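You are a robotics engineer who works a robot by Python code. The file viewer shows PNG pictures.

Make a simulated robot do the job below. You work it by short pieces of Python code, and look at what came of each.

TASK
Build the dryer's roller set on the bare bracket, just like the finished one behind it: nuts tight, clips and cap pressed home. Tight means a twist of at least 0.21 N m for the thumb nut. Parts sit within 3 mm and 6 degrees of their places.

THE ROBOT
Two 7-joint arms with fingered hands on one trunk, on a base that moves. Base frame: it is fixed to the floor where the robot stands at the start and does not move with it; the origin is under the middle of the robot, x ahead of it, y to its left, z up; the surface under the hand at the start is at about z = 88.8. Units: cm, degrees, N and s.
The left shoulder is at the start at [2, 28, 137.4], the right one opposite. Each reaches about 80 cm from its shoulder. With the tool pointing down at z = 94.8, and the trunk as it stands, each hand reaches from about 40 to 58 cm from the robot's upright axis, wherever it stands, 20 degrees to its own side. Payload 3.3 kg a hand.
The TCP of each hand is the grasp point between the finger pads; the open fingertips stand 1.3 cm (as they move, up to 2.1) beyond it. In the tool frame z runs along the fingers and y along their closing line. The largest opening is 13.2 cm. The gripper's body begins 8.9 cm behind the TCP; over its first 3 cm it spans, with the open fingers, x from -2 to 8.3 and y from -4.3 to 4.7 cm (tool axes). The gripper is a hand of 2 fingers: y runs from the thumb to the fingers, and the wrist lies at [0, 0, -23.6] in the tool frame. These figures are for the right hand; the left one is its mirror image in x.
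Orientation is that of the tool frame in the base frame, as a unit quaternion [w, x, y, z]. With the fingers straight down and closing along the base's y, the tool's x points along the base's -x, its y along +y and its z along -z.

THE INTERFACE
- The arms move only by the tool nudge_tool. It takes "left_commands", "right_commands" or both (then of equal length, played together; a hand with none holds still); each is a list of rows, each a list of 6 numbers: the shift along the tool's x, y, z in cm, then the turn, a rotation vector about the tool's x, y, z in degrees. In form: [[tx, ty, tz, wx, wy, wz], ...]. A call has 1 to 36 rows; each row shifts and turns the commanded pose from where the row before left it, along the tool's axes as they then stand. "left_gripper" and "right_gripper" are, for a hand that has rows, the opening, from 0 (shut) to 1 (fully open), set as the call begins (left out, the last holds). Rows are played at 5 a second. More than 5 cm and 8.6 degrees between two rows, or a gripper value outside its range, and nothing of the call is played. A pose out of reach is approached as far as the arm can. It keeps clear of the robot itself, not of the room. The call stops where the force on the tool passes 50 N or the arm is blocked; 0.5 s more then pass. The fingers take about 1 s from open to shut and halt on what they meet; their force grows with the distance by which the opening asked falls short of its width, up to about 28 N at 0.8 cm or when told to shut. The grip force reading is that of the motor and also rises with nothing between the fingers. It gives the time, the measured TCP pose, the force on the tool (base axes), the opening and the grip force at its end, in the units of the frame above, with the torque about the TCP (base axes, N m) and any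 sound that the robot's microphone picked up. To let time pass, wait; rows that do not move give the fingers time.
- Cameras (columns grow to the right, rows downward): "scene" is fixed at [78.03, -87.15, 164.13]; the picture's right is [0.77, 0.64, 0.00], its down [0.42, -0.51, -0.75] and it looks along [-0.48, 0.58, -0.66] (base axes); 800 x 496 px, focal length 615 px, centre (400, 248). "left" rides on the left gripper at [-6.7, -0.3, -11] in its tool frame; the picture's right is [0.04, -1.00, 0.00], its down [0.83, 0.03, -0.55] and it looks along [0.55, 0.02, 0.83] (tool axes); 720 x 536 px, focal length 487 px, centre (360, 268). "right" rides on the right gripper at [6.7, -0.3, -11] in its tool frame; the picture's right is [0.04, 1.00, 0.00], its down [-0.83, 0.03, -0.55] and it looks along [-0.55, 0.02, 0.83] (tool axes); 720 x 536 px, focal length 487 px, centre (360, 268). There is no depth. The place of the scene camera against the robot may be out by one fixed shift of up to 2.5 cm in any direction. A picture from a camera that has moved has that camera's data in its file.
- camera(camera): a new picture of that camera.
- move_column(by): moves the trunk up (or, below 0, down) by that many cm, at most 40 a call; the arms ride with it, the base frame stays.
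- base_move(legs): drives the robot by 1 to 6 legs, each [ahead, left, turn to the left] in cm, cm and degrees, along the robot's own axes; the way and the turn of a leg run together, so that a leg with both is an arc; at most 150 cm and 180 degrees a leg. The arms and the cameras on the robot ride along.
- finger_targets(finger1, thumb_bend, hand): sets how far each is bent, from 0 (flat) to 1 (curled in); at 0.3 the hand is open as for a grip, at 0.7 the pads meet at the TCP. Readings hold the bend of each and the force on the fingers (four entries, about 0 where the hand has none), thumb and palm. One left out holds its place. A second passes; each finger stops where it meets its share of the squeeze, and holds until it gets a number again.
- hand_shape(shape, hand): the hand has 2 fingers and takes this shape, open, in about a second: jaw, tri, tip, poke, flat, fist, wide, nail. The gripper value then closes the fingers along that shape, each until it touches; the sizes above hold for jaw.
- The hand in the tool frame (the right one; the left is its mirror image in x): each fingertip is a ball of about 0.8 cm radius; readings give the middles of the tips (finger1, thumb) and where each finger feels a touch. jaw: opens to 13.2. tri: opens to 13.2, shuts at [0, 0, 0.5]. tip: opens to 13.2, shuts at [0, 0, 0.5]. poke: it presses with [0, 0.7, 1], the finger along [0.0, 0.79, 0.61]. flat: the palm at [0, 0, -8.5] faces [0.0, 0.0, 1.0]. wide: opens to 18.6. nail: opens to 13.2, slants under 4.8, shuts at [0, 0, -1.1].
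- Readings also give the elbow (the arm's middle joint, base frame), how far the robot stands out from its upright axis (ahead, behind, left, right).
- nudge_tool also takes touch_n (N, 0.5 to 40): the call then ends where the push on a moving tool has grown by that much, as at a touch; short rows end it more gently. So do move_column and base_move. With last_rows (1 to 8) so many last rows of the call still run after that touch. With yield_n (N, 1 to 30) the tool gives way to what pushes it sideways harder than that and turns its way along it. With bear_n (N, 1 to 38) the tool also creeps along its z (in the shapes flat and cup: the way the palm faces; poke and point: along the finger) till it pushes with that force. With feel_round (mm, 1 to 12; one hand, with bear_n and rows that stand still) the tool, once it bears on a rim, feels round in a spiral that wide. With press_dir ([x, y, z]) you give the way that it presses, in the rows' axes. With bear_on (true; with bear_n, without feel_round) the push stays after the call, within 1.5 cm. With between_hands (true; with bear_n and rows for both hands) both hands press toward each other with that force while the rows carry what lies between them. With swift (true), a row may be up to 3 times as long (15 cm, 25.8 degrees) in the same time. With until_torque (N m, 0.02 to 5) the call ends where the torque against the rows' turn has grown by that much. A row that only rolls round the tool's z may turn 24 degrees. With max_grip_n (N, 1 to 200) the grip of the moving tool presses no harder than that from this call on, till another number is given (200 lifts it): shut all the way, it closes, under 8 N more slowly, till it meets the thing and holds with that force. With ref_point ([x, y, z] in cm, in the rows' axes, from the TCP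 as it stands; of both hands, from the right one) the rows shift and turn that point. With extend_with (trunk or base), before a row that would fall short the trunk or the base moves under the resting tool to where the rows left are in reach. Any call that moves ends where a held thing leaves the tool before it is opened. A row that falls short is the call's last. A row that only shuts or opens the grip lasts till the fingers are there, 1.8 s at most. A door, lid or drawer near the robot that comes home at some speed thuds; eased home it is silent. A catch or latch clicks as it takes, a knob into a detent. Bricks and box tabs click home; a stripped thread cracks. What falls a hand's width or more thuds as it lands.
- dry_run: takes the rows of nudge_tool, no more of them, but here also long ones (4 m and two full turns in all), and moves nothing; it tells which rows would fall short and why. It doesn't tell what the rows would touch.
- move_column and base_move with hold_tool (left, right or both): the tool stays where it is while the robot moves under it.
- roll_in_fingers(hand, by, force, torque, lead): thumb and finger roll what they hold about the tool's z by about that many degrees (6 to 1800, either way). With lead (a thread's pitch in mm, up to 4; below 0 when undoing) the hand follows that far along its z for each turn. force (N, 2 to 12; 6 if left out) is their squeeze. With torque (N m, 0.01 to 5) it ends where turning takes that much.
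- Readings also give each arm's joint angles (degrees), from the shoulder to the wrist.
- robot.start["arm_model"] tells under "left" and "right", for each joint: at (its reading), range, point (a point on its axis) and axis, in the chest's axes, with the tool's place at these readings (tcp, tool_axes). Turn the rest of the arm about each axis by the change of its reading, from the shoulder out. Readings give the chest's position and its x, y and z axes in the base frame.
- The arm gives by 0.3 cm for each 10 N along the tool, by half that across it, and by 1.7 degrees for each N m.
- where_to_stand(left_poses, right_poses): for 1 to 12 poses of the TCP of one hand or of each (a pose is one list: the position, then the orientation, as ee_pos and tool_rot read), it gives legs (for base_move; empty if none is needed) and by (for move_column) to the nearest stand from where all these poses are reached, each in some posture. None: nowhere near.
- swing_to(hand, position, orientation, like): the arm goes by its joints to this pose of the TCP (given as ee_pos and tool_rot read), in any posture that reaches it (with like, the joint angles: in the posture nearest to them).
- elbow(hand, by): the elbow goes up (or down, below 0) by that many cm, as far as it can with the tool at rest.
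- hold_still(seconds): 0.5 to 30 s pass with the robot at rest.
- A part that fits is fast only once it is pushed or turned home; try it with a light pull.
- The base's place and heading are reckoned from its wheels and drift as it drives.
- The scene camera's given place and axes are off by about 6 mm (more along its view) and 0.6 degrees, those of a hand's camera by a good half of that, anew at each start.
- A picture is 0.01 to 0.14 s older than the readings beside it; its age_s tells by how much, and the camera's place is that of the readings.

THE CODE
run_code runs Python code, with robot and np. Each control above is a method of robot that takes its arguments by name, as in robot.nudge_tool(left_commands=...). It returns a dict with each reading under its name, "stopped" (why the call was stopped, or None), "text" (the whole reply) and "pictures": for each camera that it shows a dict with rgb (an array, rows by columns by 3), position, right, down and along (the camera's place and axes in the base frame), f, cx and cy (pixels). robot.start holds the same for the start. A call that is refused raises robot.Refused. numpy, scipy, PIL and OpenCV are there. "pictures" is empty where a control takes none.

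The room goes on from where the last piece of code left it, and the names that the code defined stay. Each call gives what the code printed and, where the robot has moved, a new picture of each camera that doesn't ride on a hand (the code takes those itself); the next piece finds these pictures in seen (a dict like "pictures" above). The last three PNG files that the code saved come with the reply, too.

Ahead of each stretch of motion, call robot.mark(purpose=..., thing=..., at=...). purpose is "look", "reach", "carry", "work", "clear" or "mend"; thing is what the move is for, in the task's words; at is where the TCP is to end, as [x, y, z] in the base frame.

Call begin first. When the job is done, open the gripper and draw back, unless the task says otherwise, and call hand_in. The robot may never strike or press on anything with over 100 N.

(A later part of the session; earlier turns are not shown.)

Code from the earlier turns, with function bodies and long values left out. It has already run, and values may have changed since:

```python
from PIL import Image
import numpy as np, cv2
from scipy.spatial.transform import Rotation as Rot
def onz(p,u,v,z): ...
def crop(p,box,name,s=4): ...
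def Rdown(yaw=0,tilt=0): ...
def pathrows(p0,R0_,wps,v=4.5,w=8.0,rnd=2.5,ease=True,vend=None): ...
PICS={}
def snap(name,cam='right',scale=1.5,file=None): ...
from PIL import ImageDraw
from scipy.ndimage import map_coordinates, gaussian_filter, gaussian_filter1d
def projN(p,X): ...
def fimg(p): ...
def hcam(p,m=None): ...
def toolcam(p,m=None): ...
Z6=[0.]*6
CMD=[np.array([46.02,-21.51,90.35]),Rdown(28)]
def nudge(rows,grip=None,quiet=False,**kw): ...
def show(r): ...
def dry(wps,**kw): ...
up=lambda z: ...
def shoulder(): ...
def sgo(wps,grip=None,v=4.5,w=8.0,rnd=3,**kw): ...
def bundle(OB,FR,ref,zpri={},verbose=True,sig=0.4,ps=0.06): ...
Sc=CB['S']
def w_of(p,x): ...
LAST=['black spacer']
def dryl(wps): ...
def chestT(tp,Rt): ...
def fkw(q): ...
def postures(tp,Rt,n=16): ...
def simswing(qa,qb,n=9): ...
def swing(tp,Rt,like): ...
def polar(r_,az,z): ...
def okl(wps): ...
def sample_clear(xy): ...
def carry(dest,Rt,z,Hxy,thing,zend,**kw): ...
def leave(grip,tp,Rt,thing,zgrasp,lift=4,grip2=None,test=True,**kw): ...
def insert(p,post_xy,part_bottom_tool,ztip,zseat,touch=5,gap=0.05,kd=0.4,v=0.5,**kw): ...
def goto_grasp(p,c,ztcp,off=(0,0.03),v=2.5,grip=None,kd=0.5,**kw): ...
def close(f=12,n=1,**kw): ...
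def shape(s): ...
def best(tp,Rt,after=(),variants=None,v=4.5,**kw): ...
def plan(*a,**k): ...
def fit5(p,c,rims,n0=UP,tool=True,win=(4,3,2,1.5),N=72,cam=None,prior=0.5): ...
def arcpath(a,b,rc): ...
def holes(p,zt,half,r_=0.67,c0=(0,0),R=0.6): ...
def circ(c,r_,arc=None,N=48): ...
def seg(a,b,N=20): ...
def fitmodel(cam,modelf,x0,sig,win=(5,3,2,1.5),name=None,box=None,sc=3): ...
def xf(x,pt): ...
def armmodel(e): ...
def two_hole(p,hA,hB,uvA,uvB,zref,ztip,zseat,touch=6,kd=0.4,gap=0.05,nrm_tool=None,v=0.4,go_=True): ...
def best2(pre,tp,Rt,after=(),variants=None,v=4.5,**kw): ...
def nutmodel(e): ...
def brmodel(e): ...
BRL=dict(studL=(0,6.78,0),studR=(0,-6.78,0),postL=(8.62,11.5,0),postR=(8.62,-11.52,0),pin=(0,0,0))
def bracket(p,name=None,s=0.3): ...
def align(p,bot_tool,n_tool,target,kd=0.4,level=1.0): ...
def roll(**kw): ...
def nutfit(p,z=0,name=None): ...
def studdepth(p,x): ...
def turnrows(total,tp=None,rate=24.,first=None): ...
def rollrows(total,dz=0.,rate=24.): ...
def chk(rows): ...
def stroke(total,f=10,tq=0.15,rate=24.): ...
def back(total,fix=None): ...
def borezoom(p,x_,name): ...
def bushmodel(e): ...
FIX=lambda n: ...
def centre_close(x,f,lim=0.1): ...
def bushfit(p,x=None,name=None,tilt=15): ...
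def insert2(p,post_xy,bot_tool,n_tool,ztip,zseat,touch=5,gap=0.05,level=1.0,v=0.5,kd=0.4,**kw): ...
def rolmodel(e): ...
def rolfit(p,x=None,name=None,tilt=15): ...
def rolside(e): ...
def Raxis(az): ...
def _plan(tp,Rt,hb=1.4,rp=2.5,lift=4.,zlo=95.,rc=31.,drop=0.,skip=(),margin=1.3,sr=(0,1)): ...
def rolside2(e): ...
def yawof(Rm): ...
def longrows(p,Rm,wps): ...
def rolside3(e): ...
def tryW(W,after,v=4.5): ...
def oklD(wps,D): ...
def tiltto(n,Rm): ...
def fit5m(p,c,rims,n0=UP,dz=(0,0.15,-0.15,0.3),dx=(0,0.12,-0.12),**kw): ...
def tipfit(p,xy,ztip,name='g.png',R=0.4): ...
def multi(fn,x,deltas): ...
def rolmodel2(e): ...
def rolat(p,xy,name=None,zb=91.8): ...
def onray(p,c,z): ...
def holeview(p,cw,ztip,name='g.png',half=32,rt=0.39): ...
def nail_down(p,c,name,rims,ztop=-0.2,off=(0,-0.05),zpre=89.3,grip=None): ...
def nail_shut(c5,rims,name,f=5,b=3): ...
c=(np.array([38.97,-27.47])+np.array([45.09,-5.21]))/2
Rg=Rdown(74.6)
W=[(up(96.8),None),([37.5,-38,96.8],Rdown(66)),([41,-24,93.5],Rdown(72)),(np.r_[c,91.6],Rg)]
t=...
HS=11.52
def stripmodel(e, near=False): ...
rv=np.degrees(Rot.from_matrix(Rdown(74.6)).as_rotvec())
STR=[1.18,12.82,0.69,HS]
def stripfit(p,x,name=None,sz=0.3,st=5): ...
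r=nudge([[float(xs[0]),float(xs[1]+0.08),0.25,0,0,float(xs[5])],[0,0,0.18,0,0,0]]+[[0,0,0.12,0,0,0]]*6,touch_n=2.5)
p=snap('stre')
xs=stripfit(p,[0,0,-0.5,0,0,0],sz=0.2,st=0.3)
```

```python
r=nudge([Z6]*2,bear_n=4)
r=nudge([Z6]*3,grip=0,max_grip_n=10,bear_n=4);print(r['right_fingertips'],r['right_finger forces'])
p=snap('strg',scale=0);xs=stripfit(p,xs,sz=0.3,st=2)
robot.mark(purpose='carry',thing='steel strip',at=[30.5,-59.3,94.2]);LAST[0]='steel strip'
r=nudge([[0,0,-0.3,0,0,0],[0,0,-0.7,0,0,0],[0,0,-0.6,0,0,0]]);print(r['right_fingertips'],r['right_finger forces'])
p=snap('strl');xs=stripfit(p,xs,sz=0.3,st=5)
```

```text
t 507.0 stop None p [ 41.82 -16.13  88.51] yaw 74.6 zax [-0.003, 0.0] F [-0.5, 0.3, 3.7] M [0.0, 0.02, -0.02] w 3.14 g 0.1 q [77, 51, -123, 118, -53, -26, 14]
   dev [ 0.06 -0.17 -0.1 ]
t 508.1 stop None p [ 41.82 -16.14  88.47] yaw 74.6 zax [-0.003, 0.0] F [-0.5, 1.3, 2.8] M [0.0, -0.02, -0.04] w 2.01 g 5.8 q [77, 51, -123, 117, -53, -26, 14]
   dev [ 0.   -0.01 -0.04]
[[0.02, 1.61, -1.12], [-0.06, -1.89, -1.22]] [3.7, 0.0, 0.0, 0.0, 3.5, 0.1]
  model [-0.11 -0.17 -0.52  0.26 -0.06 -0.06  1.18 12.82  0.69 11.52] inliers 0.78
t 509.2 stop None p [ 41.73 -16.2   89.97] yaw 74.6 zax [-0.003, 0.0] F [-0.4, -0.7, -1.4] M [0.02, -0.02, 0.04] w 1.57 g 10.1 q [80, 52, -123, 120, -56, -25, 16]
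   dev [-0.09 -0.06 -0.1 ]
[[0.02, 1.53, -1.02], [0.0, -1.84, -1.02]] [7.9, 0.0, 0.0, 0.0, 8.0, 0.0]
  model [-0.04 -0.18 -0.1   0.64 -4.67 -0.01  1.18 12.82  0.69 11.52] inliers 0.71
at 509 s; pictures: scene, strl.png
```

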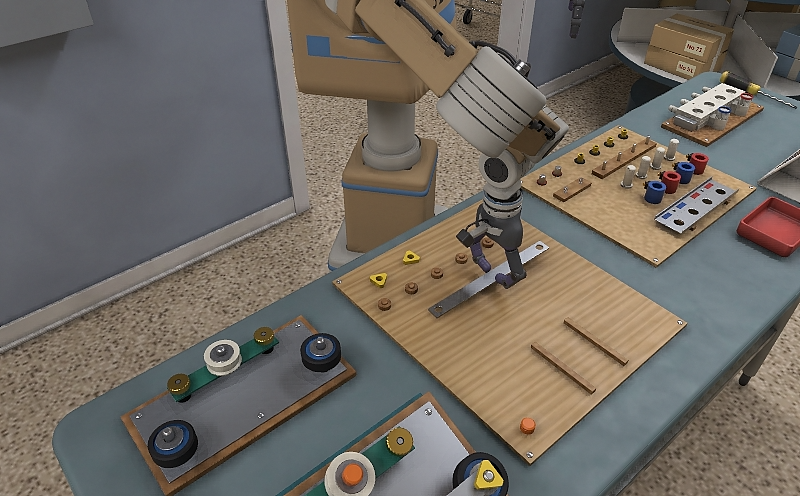

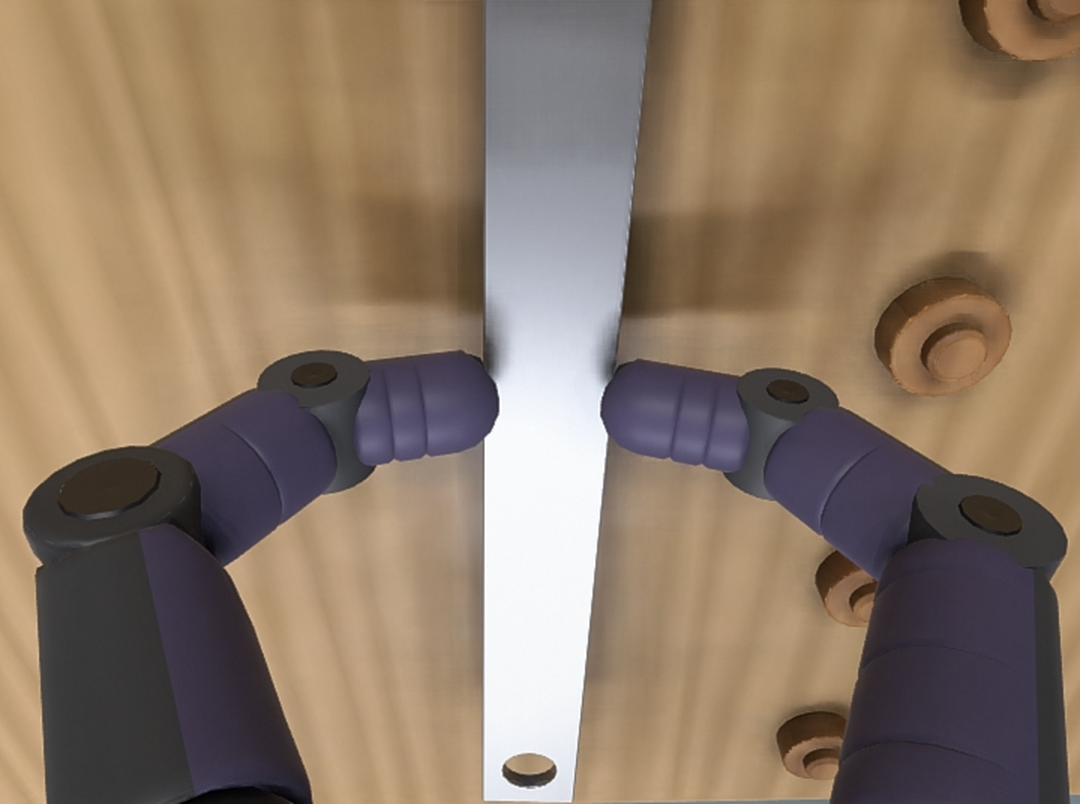

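```python
def edgew(p,rows):
    g=fimg(p).mean(2);out=[]
    for v in rows:
        pr=g[v-2:v+3].mean(0);d=np.abs(np.gradient(gaussian_filter1d(pr,0.8)));e=[]
        for lo,hi in((310,340),(375,450)):
            i=lo+d[lo:hi].argmax();e.append(i+0.5*(d[i-1]-d[i+1])/(d[i-1]-2*d[i]+d[i+1]))
        out.append((v,round(e[0],1),round(e[1]-e[0],1)))
    return out
for k in('stre','strg','strl'): print(k,edgew(PICS[k],(170,200,220,320,350,420,470)))
x=stripfit(PICS['strl'],xs,sz=1,st=10,name='f.png')
ims=[Image.fromarray((255*(PICS[k]['rgb']/255.)**0.6).astype(np.uint8)).crop((280,200,460,320)).resize((900,600),Image.BICUBIC) for k in ('strg','strl')]
out=Image.new('RGB',(1800,600))
for i,im in enumerate(ims): out.paste(im,(i*900,0))
out.save('g.png')
```

```text
stre [(170, np.float64(323.9), np.float64(98.1)), (200, np.float64(323.9), np.float64(94.8)), (220, np.float64(323.9), np.float64(92.2)), (320, np.float64(324.1), np.float64(80.6)), (350, np.float64(324.2), np.float64(77.0)), (420, np.float64(324.3), np.float64(68.8)), (470, np.float64(324.4), np.float64(62.9))]
strg [(170, np.float64(322.0), np.float64(99.0)), (200, np.float64(322.1), np.float64(95.3)), (220, np.float64(322.0), np.float64(93.2)), (320, np.float64(322.7), np.float64(81.1)), (350, np.float64(322.7), np.float64(77.5)), (420, np.float64(323.0), np.float64(69.2)), (470, np.float64(323.1), np.float64(63.5))]
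strl [(170, np.float64(322.8), np.float64(94.8)), (200, np.float64(322.9), np.float64(91.5)), (220, np.float64(323.6), np.float64(87.4)), (320, np.float64(322.5), np.float64(79.3)), (350, np.float64(322.5), np.float64(76.3)), (420, np.float64(322.2), np.float64(69.9)), (470, np.float64(322.2), np.float64(64.9))]
  model [-0.06 -0.18 -0.08  0.68 -4.69 -0.    1.18 12.82  0.69 11.52] inliers 0.71
  model [-0.03 -0.18 -0.08  0.7  -4.78  0.    1.18 12.82  0.69 11.52] inliers 0.70
at 509 s; pictures: f.png, g.png
```

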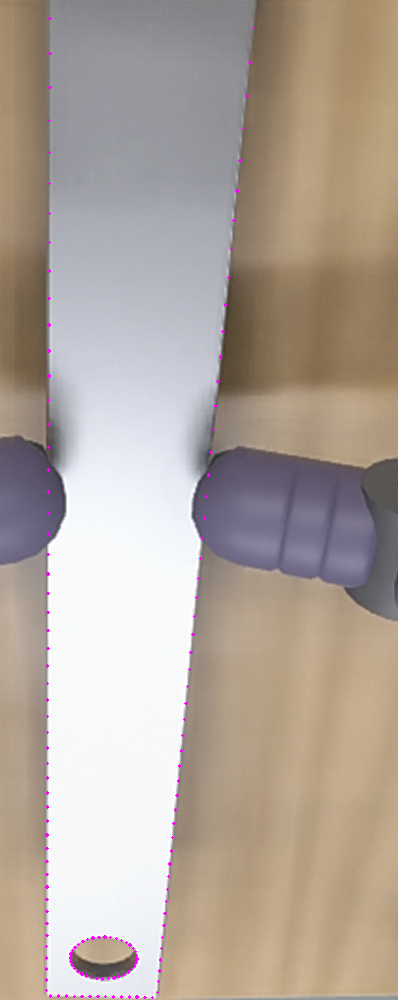

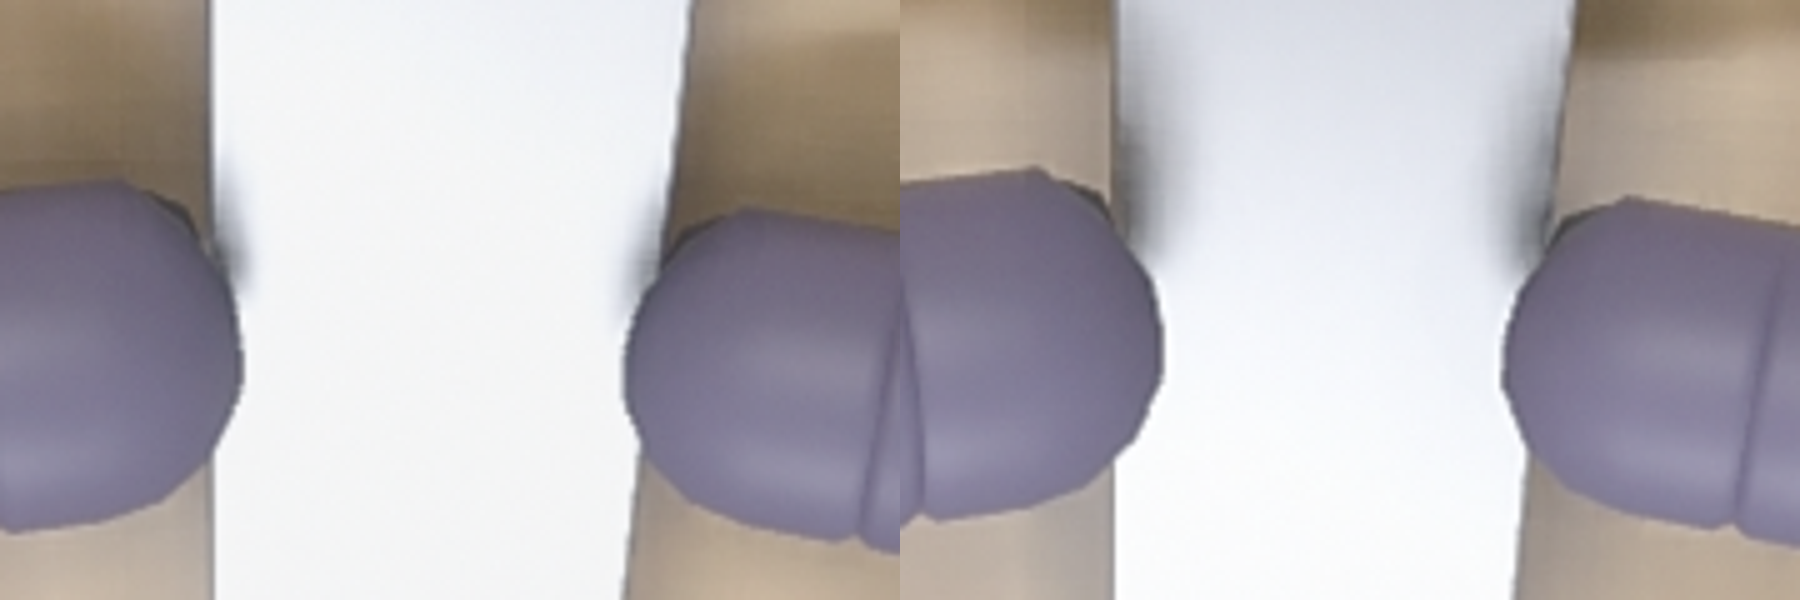

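```python
cam=hcam(PICS['w2h'])
def railmodel(e):
    w_,L,h=e
    return [seg([0,w_,0],[L,w_,0],30),seg([0,-w_,0],[L,-w_,0],30),seg([0,-w_,0],[0,w_,0],8),seg([0,-w_,-h],[L,-w_,-h],30)]
for nm,uvs in(('r2',((548,457),(555,488))),('r1',((627,668),(630,687)))):
    a,b=[onz(cam,u/1.5,v/1.5,89.6) for u,v in uvs];print(nm,a,b,(a+b)/2)
a=onz(cam,541/1.5,440/1.5,88.8);print('foot',a)
crop(PICS['w2h'],(170,270,440,510),'f.png',4)
```

```text
r2 [ 54.45 -24.92  89.6 ] [ 54.74 -24.02  89.6 ] [ 54.59 -24.47  89.6 ]
r1 [ 56.   -17.05  89.6 ] [ 56.28 -16.2   89.6 ] [ 56.14 -16.62  89.6 ]
foot [ 54.65 -24.9   88.8 ]
at 509 s; pictures: f.png
```

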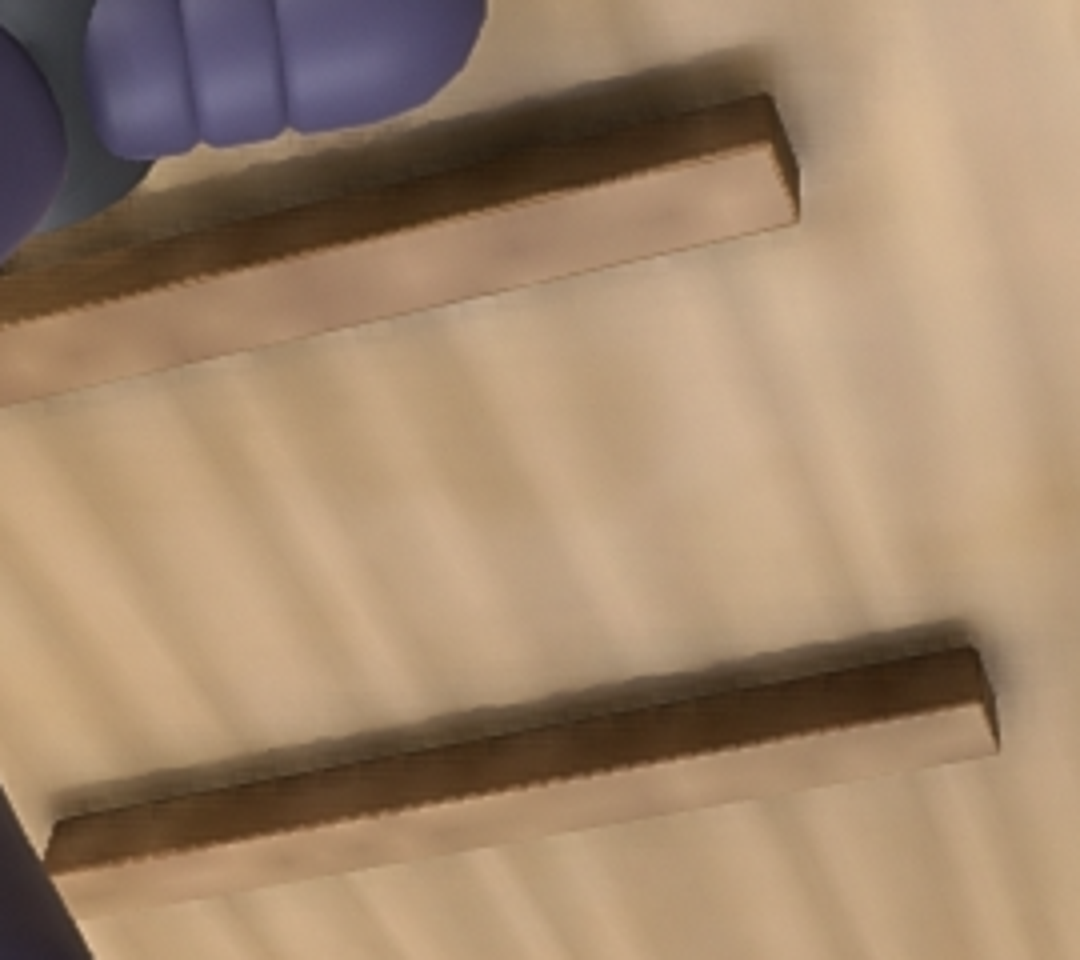

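```python
Rt=Rdown(78.9);tp=np.r_[57.6,-20.97,0]-Rt@np.r_[xs[:2],0];tp[2]=90.7
robot.mark(purpose='mend',thing='steel strip',at=[float(tp[0]),float(tp[1]),89.8])
W=[([49,-18.3,90.65],Rdown(76.7)),(tp,Rt),(np.r_[tp[:2],89.85],Rt)]
r=sgo(W,v=1.7,rnd=0.6);print(r['right_fingertips'],r['right_finger forces'])
p=snap('strr');xs=stripfit(p,[xs[0],xs[1],-0.1,0,0,0],sz=0.5,st=3)
```

```text
t 510.1 stop stopped in row 3 (right hand): the held thing left the tool; the commanded pose is now the measured one p [ 42.19 -16.17  90.01] yaw 74.9 zax [-0.004, -0.001] F [0.2, -0.2, -0.7] M [0.01, 0.0, -0.01] w 0.01 g 1.2 q [80, 52, -122, 119, -56, -24, 14]
   >> stopped in row 3 (right hand): the held thing left the tool; the commanded pose is now the measured one
   dev [-15.22   4.81   0.16]
[[0.0, 0.55, -1.02], [-0.02, -0.83, -1.03]] [0.0, 0.1, 0.0, 0.0, 0.0, 0.0]
  model [ 0.37 -0.16 -0.69 -0.74  4.88 -0.71  1.18 12.82  0.69 11.52] inliers 0.15
at 510 s; pictures: scene, strr.png
```

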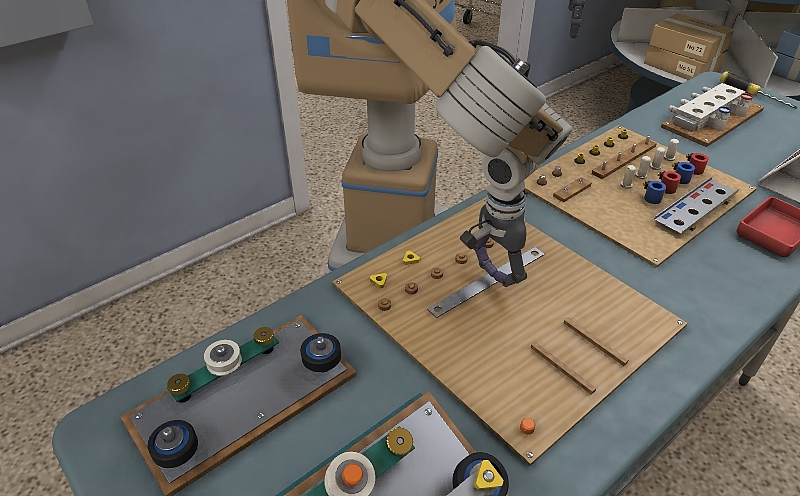

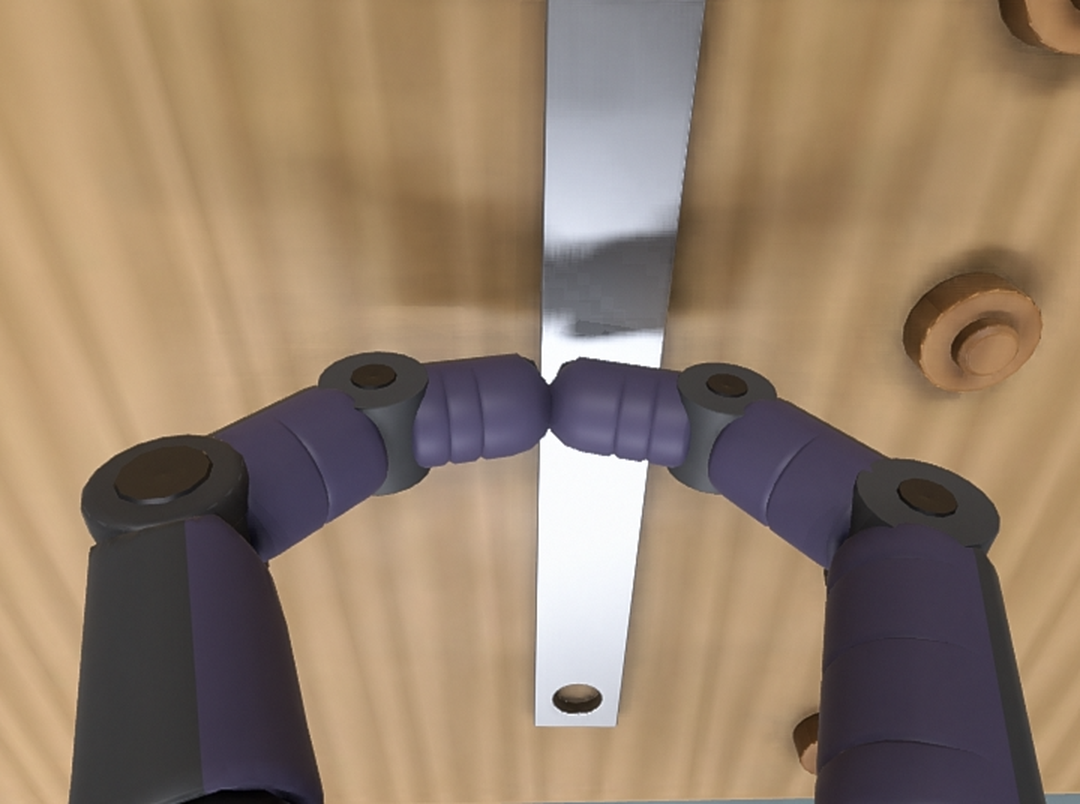

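```python
p=PICS['strr']
xs=multi(lambda x:fitmodel(toolcam(p),stripmodel,[*x[:6],*STR],[.6,.8,.1,.3,.3,3]+[.001]*4,win=(10,6,4,3,2,1.5)),[0,1.0,0.98,0,0,0],[(a,b,0,0,0,t_) for a in(0,.3,-.3) for b in(0,.2,-.2) for t_ in(0,1.5,-1.5)])
cs=w_of(p,xs[:3]);ys=yawof(p['Rt']@Rot.from_rotvec(np.radians(xs[3:6])).as_matrix());print(cs,ys)
Rg=Rdown(ys);tp=np.r_[cs[:2],0]-Rg@np.array([-0.05,-0.1,0]);tp[2]=89.35
robot.mark(purpose='mend',thing='steel strip',at=[float(tp[0]),float(tp[1]),88.5])
r=sgo([(np.r_[tp[:2],89.9],Rg),(tp,Rg)],grip=0.235,v=0.35,rnd=0.3)
p=snap('g',scale=0);xs=stripfit(p,[0,-0.1,p['tcp'][0][2]-89.0,0,0,0],sz=0.1,st=0.3);print(r['right_fingertips'])
```

```text
model [ 0.04  0.85  1.03  0.04  0.03 -1.44  1.18 12.82  0.69 11.52] inliers 0.77
[ 41.36 -15.99  88.98] 76.2826212428586
t 511.6 stop None p [ 41.18 -16.    89.38] yaw 76.2 zax [-0.003, 0.0] F [1.1, -0.2, -0.3] M [-0.04, 0.0, 0.01] w 2.98 g 0.0 q [78, 52, -123, 120, -55, -27, 14]
   dev [-0.07  0.01  0.03]
  model [-0.07 -0.17  0.43  0.03 -0.01 -0.21  1.18 12.82  0.69 11.52] inliers 0.80
[[-0.03, 2.31, -1.19], [0.07, -2.4, -1.09]]
at 512 s; pictures: scene
```

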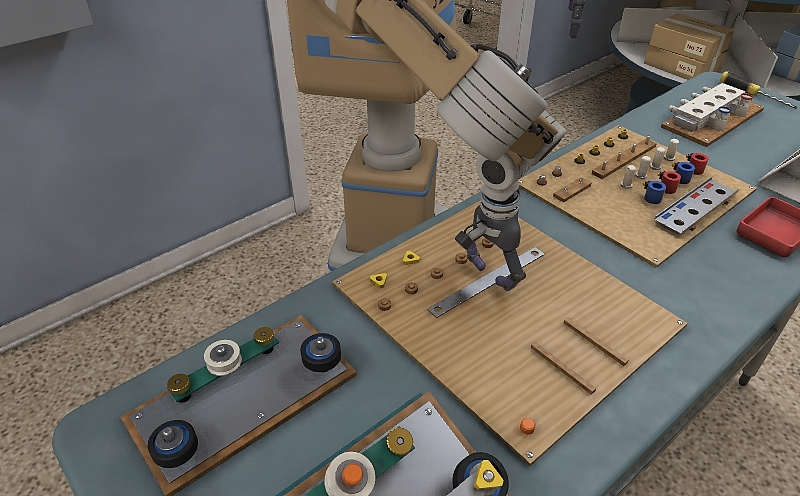

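```python
r=nudge([[0.08,-0.05,0.3,0,0,0],[0,0,0.2,0,0,0]]+[[0,0,0.12,0,0,0]]*6,touch_n=3)
r=nudge([Z6]*2,bear_n=5)
r=nudge([Z6]*3,grip=0,max_grip_n=5,bear_n=5);print(r['right_fingertips'],r['right_finger forces'])
p=snap('strg2',scale=0);xs=stripfit(p,[-0.15,-0.15,-0.55,0,0,0],sz=0.3,st=1)
Rt=Rdown(78.9);tp=np.r_[53.45,-20.15,0]-Rt@np.r_[xs[:2],0];tp[2]=CMD[0][2]
robot.mark(purpose='mend',thing='steel strip',at=[float(a) for a in tp])
rows=pathrows(CMD[0],CMD[1],[(tp,Rt)],v=1.5)
r=nudge(rows,bear_n=2);print(r['right_fingertips'],r['right_finger forces'])
p=snap('strs');xs=stripfit(p,xs,sz=0.3,st=1)
```

```text
t 513.7 stop stopped in row 8 (right hand): the force on the tool changed by as much as was asked; the commanded pose now lies on the row's line, as far along as the tool got p [ 41.42 -16.1   88.59] yaw 76.2 zax [-0.003, 0.0] F [-0.1, -0.3, 0.6] M [0.02, 0.01, 0.0] w 3.02 g 0.0 q [76, 51, -123, 118, -54, -27, 13]
   >> stopped in row 8 (right hand): the force on the tool changed by as much as was asked; the commanded pose now lies on the row's line, as far along as the tool got
   dev [ 0.16 -0.    0.45]
t 514.5 stop None p [ 41.34 -16.03  88.57] yaw 76.2 zax [-0.001, 0.002] F [-0.9, -1.5, 6.3] M [-0.01, 0.01, -0.01] w 3.17 g 0.1 q [76, 51, -123, 118, -53, -27, 12]
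   dev [-0.08  0.07 -0.02]
t 515.6 stop None p [ 41.37 -16.    88.55] yaw 76.2 zax [-0.001, 0.002] F [-1.2, -0.1, 3.3] M [-0.01, -0.01, 0.01] w 2.08 g 5.1 q [76, 51, -123, 118, -53, -27, 12]
   dev [ 0.03  0.03 -0.02]
[[0.03, 1.71, -1.26], [-0.02, -1.91, -1.25]] [3.3, 0.0, 0.0, 0.1, 3.0, 0.0]
  model [-0.06 -0.12 -0.54  0.09 -0.17 -0.18  1.18 12.82  0.69 11.52] inliers 0.77
t 518.0 stop None p [ 53.47 -20.31  88.55] yaw 79.0 zax [0.003, 0.003] F [-1.0, 0.8, 3.0] M [-0.01, 0.03, -0.02] w 2.0 g 4.9 q [80, 56, -121, 94, -51, -8, -14]
   dev [ 0.15 -0.12  0.  ]
[[0.03, 1.71, -1.26], [-0.02, -1.81, -1.2]] [4.8, 0.0, 0.0, 0.1, 2.6, 0.0]
  model [-0.11 -0.09 -0.4   0.14  0.1  -0.17  1.18 12.82  0.69 11.52] inliers 0.77
at 518 s; pictures: scene, strs.png
```

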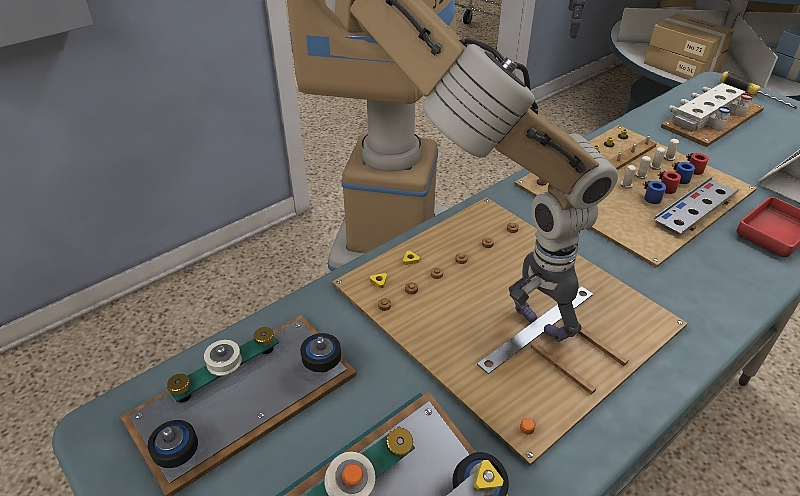

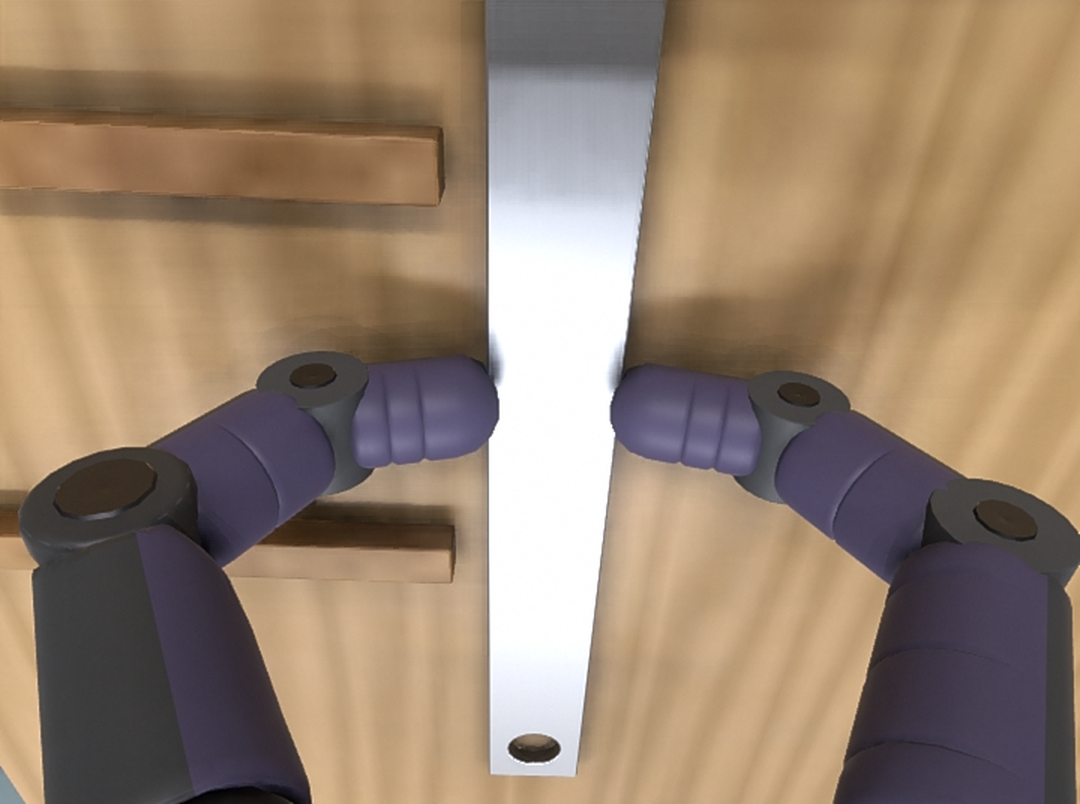

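```python
r=nudge([Z6]*3,bear_n=7);print(r['right_fingertips'],r['right_finger forces'])
p=snap('strt',scale=0);xs=stripfit(p,xs,sz=0.3,st=1)
for k in('strg2','strs','strt'): print(k,[e[2] for e in edgew(PICS[k],(170,200,320,350,420))])
tc=toolcam(p);print(onz(tc,437/1.5,205/1.5,-1.05),onz(tc,452/1.5,581/1.5,-1.05))
```

```text
t 518.8 stop None p [ 53.47 -20.31  88.51] yaw 79.0 zax [0.005, 0.004] F [-0.3, 0.7, 6.8] M [0.02, 0.02, 0.02] w 2.06 g 5.2 q [80, 56, -121, 94, -51, -8, -14]
   dev [ 0.    0.   -0.04]
[[0.03, 1.71, -1.26], [-0.02, -1.81, -1.2]] [6.5, 0.1, 0.0, 0.1, 5.0, 0.0]
  model [-0.12 -0.1  -0.43  0.13  0.08 -0.17  1.18 12.82  0.69 11.52] inliers 0.77
strg2 [np.float64(99.5), np.float64(96.0), np.float64(81.3), np.float64(77.7), np.float64(69.3)]
strs [np.float64(97.8), np.float64(94.8), np.float64(80.2), np.float64(76.7), np.float64(68.2)]
strt [np.float64(98.1), np.float64(94.9), np.float64(80.3), np.float64(76.8), np.float64(68.5)]
[ 3.29 -1.99 -1.05] [-4.55 -1.98 -1.05]
at 519 s; pictures: scene
```

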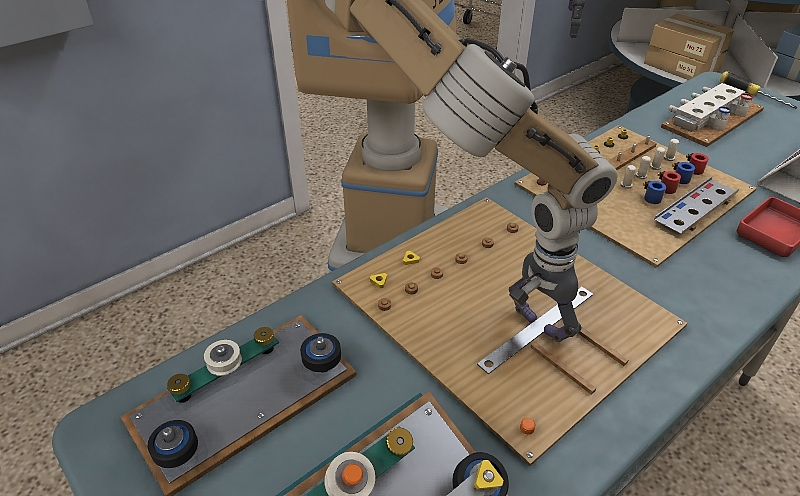

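```python
r=nudge([Z6]*3,grip=0.215,bear_n=5)
r=nudge([Z6]*3,bear_n=5);print(r['right_fingertips'],r['right_finger forces'])
r=nudge([Z6]*2,grip=0,max_grip_n=6,bear_n=5);print(r['right_fingertips'],r['right_finger forces'])
p=snap('stru',scale=0);xs=stripfit(p,xs,sz=0.3,st=1)
assert xs[2]<-0.47 and r['right_grasp_force']>3
robot.mark(purpose='mend',thing='steel strip',at=[57.0,-21.0,89.55])
r=nudge([[0,0,-0.9,0,0,0],[0,-0.2,-1.0,0,0,0],[0,-1.7,-0.1,0,0,0],[0,-1.6,0.2,0,0,0],[0,-0.2,0.5,0,0,0],[0,0,0.25,0,0,0]]);print(r['right_fingertips'],r['right_finger forces'])
p=snap('strv');xs=stripfit(p,[xs[0],xs[1],-0.25,0,0,0],sz=0.5,st=3)
```

```text
t 520.2 stop None p [ 53.51 -20.24  88.36] yaw 79.0 zax [0.005, 0.004] F [1.0, -0.8, 3.5] M [-0.01, 0.0, -0.01] w 2.78 g 0.0 q [80, 56, -121, 94, -51, -8, -15]
   dev [ 0.04  0.07 -0.15]
t 521.0 stop None p [ 53.49 -20.23  88.38] yaw 79.0 zax [0.005, 0.004] F [0.6, -1.6, 6.1] M [0.01, 0.0, 0.01] w 2.78 g 0.0 q [80, 56, -121, 94, -51, -8, -14]
   dev [-0.02  0.01  0.02]
[[0.04, 2.0, -1.26], [0.01, -2.16, -1.31]] [2.6, 0.0, 0.0, 0.0, 3.5, 0.0]
t 521.9 stop None p [ 53.4  -20.1   88.32] yaw 79.0 zax [0.003, 0.003] F [-0.9, 0.3, 5.8] M [-0.01, -0.05, -0.01] w 2.14 g 4.8 q [80, 56, -121, 93, -51, -8, -15]
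   dev [-0.09  0.13 -0.06]
[[0.03, 1.7, -1.24], [-0.04, -1.88, -1.23]] [4.7, 0.0, 0.1, 0.0, 4.9, 0.0]
  model [-0.12 -0.07 -0.58  0.1   0.11 -0.19  1.18 12.82  0.69 11.52] inliers 0.78
t 523.1 stop stopped in row 4 (right hand): the held thing left the tool; the commanded pose is now the measured one p [ 53.56 -20.36  89.79] yaw 79.0 zax [0.003, 0.003] F [0.5, 0.1, 0.2] M [0.04, -0.01, 0.0] w 0.4 g 0.1 q [82, 57, -120, 96, -53, -8, -14]
   >> stopped in row 4 (right hand): the held thing left the tool; the commanded pose is now the measured one
   dev [-3.47  0.45  0.41]
[[-0.09, 0.78, -1.08], [0.01, -1.09, -1.12]] [0.0, 0.0, 0.1, 0.0, 0.0, 0.0]
  model [-1.17  0.02  0.8   0.58  0.18 -0.07  1.18 12.82  0.69 11.52] inliers 0.52
at 523 s; pictures: scene, strv.png
```

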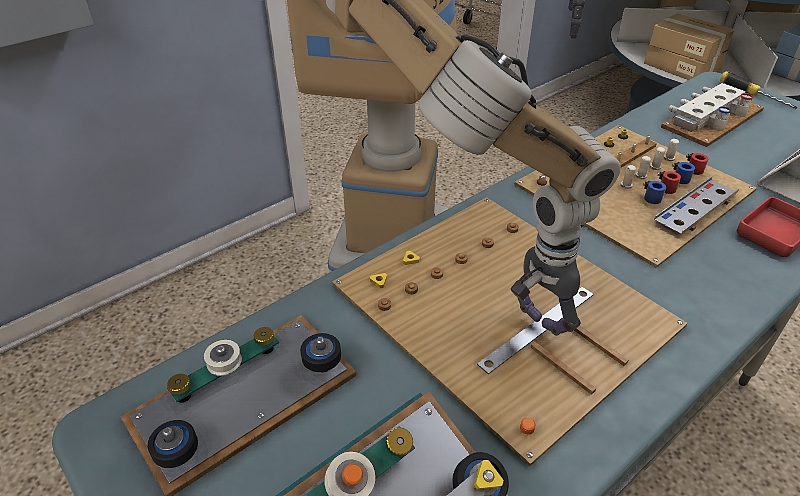

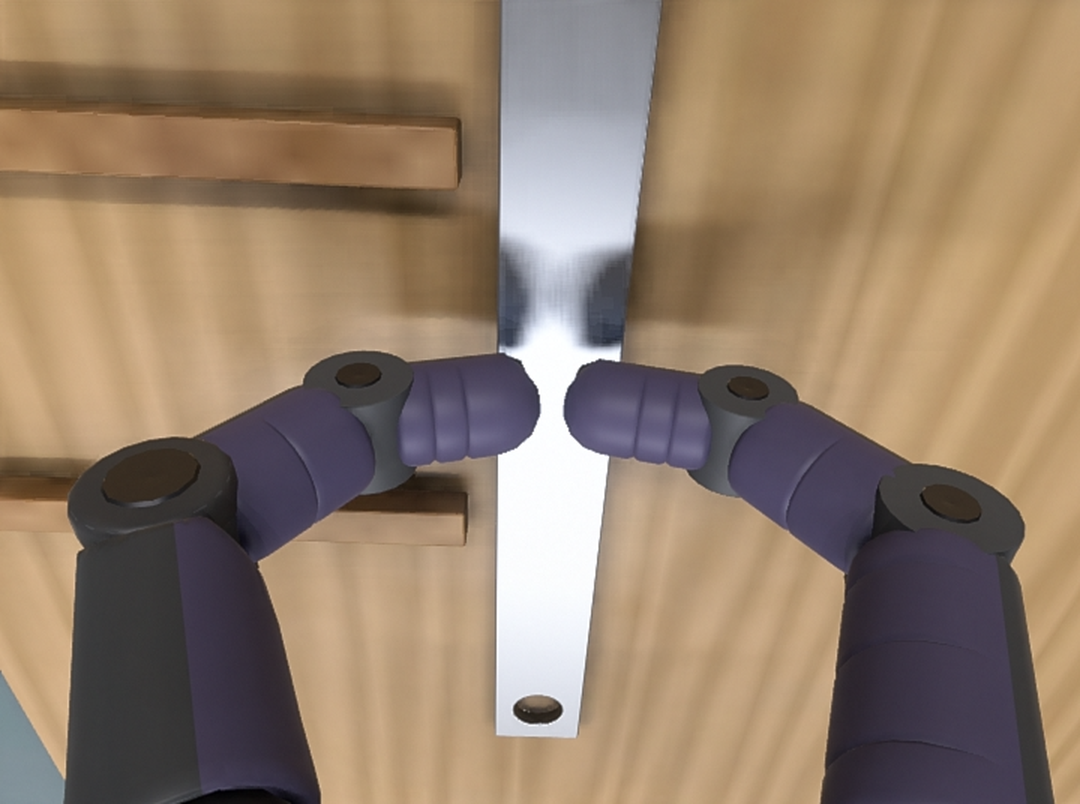

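```python
ims=[Image.fromarray((255*(PICS[k]['rgb']/255.)**0.7).astype(np.uint8)) for k in ('armh','armg','arm1','arm2')]
out=Image.new('RGB',(1440,1072))
for i,im in enumerate(ims): out.paste(im,((i%2)*720,(i//2)*536))
out.save('f.png')
for k in ('armh','armg','arm1','arm2'): print(k,PICS[k]['tcp'][0])
import linecache
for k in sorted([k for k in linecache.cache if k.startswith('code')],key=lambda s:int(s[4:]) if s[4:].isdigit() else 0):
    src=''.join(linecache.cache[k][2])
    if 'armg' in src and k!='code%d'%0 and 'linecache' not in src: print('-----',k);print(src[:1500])
```

```text
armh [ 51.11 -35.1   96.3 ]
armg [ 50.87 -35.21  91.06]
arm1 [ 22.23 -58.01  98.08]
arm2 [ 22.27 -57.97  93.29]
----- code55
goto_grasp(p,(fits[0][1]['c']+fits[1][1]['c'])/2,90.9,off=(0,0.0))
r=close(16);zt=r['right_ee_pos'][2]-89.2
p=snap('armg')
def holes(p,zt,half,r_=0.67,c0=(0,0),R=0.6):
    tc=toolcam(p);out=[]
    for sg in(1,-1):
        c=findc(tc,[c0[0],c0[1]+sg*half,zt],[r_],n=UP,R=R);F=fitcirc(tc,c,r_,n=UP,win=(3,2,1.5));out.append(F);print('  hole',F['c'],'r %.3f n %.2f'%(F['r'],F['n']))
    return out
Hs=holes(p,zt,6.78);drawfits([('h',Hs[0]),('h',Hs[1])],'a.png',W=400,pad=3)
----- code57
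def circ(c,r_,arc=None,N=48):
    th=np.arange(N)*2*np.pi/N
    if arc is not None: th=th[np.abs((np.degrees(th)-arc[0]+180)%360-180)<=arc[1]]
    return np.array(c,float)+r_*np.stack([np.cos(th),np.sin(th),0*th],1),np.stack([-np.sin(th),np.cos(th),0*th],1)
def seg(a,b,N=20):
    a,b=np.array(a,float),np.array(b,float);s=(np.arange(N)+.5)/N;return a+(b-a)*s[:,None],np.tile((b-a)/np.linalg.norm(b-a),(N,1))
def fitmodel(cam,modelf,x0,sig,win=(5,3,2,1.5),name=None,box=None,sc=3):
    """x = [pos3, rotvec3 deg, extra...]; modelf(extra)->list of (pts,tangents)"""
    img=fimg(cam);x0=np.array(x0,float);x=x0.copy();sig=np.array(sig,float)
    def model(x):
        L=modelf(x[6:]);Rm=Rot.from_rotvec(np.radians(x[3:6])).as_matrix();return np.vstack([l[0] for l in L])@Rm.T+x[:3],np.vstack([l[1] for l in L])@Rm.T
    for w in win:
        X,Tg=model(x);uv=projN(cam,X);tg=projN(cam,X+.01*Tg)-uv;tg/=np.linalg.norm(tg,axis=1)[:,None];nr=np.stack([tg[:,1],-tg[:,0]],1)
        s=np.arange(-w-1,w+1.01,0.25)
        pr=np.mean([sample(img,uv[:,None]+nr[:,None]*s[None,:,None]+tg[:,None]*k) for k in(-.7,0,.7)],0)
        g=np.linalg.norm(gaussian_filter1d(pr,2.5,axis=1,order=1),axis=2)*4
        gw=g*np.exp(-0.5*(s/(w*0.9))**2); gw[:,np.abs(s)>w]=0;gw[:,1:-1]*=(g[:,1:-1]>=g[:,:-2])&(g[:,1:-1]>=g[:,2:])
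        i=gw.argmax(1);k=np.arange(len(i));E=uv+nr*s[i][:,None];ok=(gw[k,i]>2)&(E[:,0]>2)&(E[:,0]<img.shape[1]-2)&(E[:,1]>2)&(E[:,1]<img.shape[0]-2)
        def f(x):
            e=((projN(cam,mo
at 523 s; pictures: f.png
```

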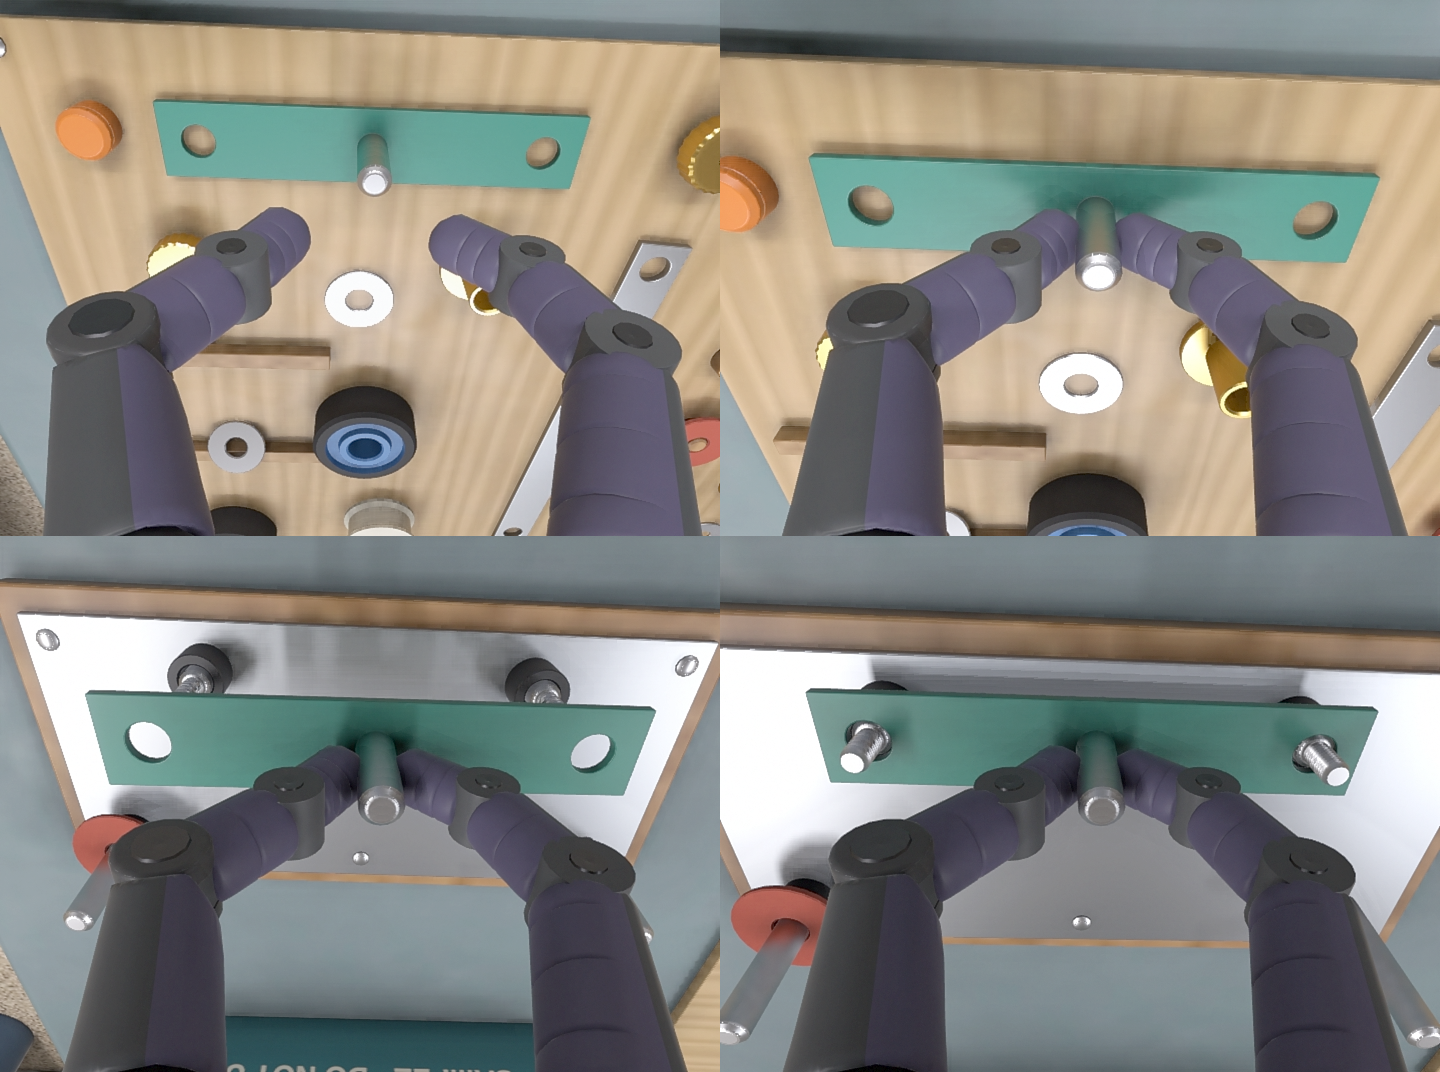

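```python
for k,pts in (('pL8',dict(bc1=(1053,380,88.8),bc2=(12,618,88.8),ped=(121,386,88.05),brk=(958,183,88.9))),('pL1',dict(e1=(1078,238,88.8),e2=(330,700,88.8),ped=(165,447,88.05))),('pL13',dict(e1=(1078,500,88.8),e2=(0,690,88.8)))):
    cam=hcam(PICS[k]);print(k,{n:onz(cam,u/1.5,v/1.5,z).round(1).tolist() for n,(u,v,z) in pts.items()})
# top view of the area from the scene camera
S=dict(Sc);S['rgb']=seen['scene']['rgb']
xsg=np.arange(15,75,0.06);ysg=np.arange(-75,5,0.06);G=np.stack(np.meshgrid(xsg,ysg,indexing='ij'),-1)[::-1,::-1];G=np.concatenate([G,np.full(G.shape[:2]+(1,),88.4)],-1)
uv=projN(S,G).astype(np.float32);import cv2
im=Image.fromarray(cv2.remap(S['rgb'],uv[...,0],uv[...,1],cv2.INTER_CUBIC));d=ImageDraw.Draw(im)
P2=lambda x,y:((ysg[-1]-y)/0.06,(xsg[-1]-x)/0.06)
for x in range(20,75,10): d.line([P2(x,5),P2(x,-75)],fill=(255,255,0));d.text(P2(x,4),str(x))
for y in range(-70,5,10): d.line([P2(15,y),P2(75,y)],fill=(255,255,0));d.text(P2(74,y),str(y))
im.save('f.png')
```

```text
pL8 {'bc1': [20.5, -33.4, 88.8], 'bc2': [64.3, -41.8, 88.8], 'ped': [51.1, -48.6, 88.0], 'brk': [22.2, -42.3, 88.9]}
pL1 {'e1': [24.1, -34.4, 88.8], 'e2': [59.8, -41.3, 88.8], 'ped': [50.2, -53.9, 88.0]}
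pL13 {'e1': [21.7, -34.0, 88.8], 'e2': [58.6, -41.1, 88.8]}
at 523 s; pictures: f.png
```

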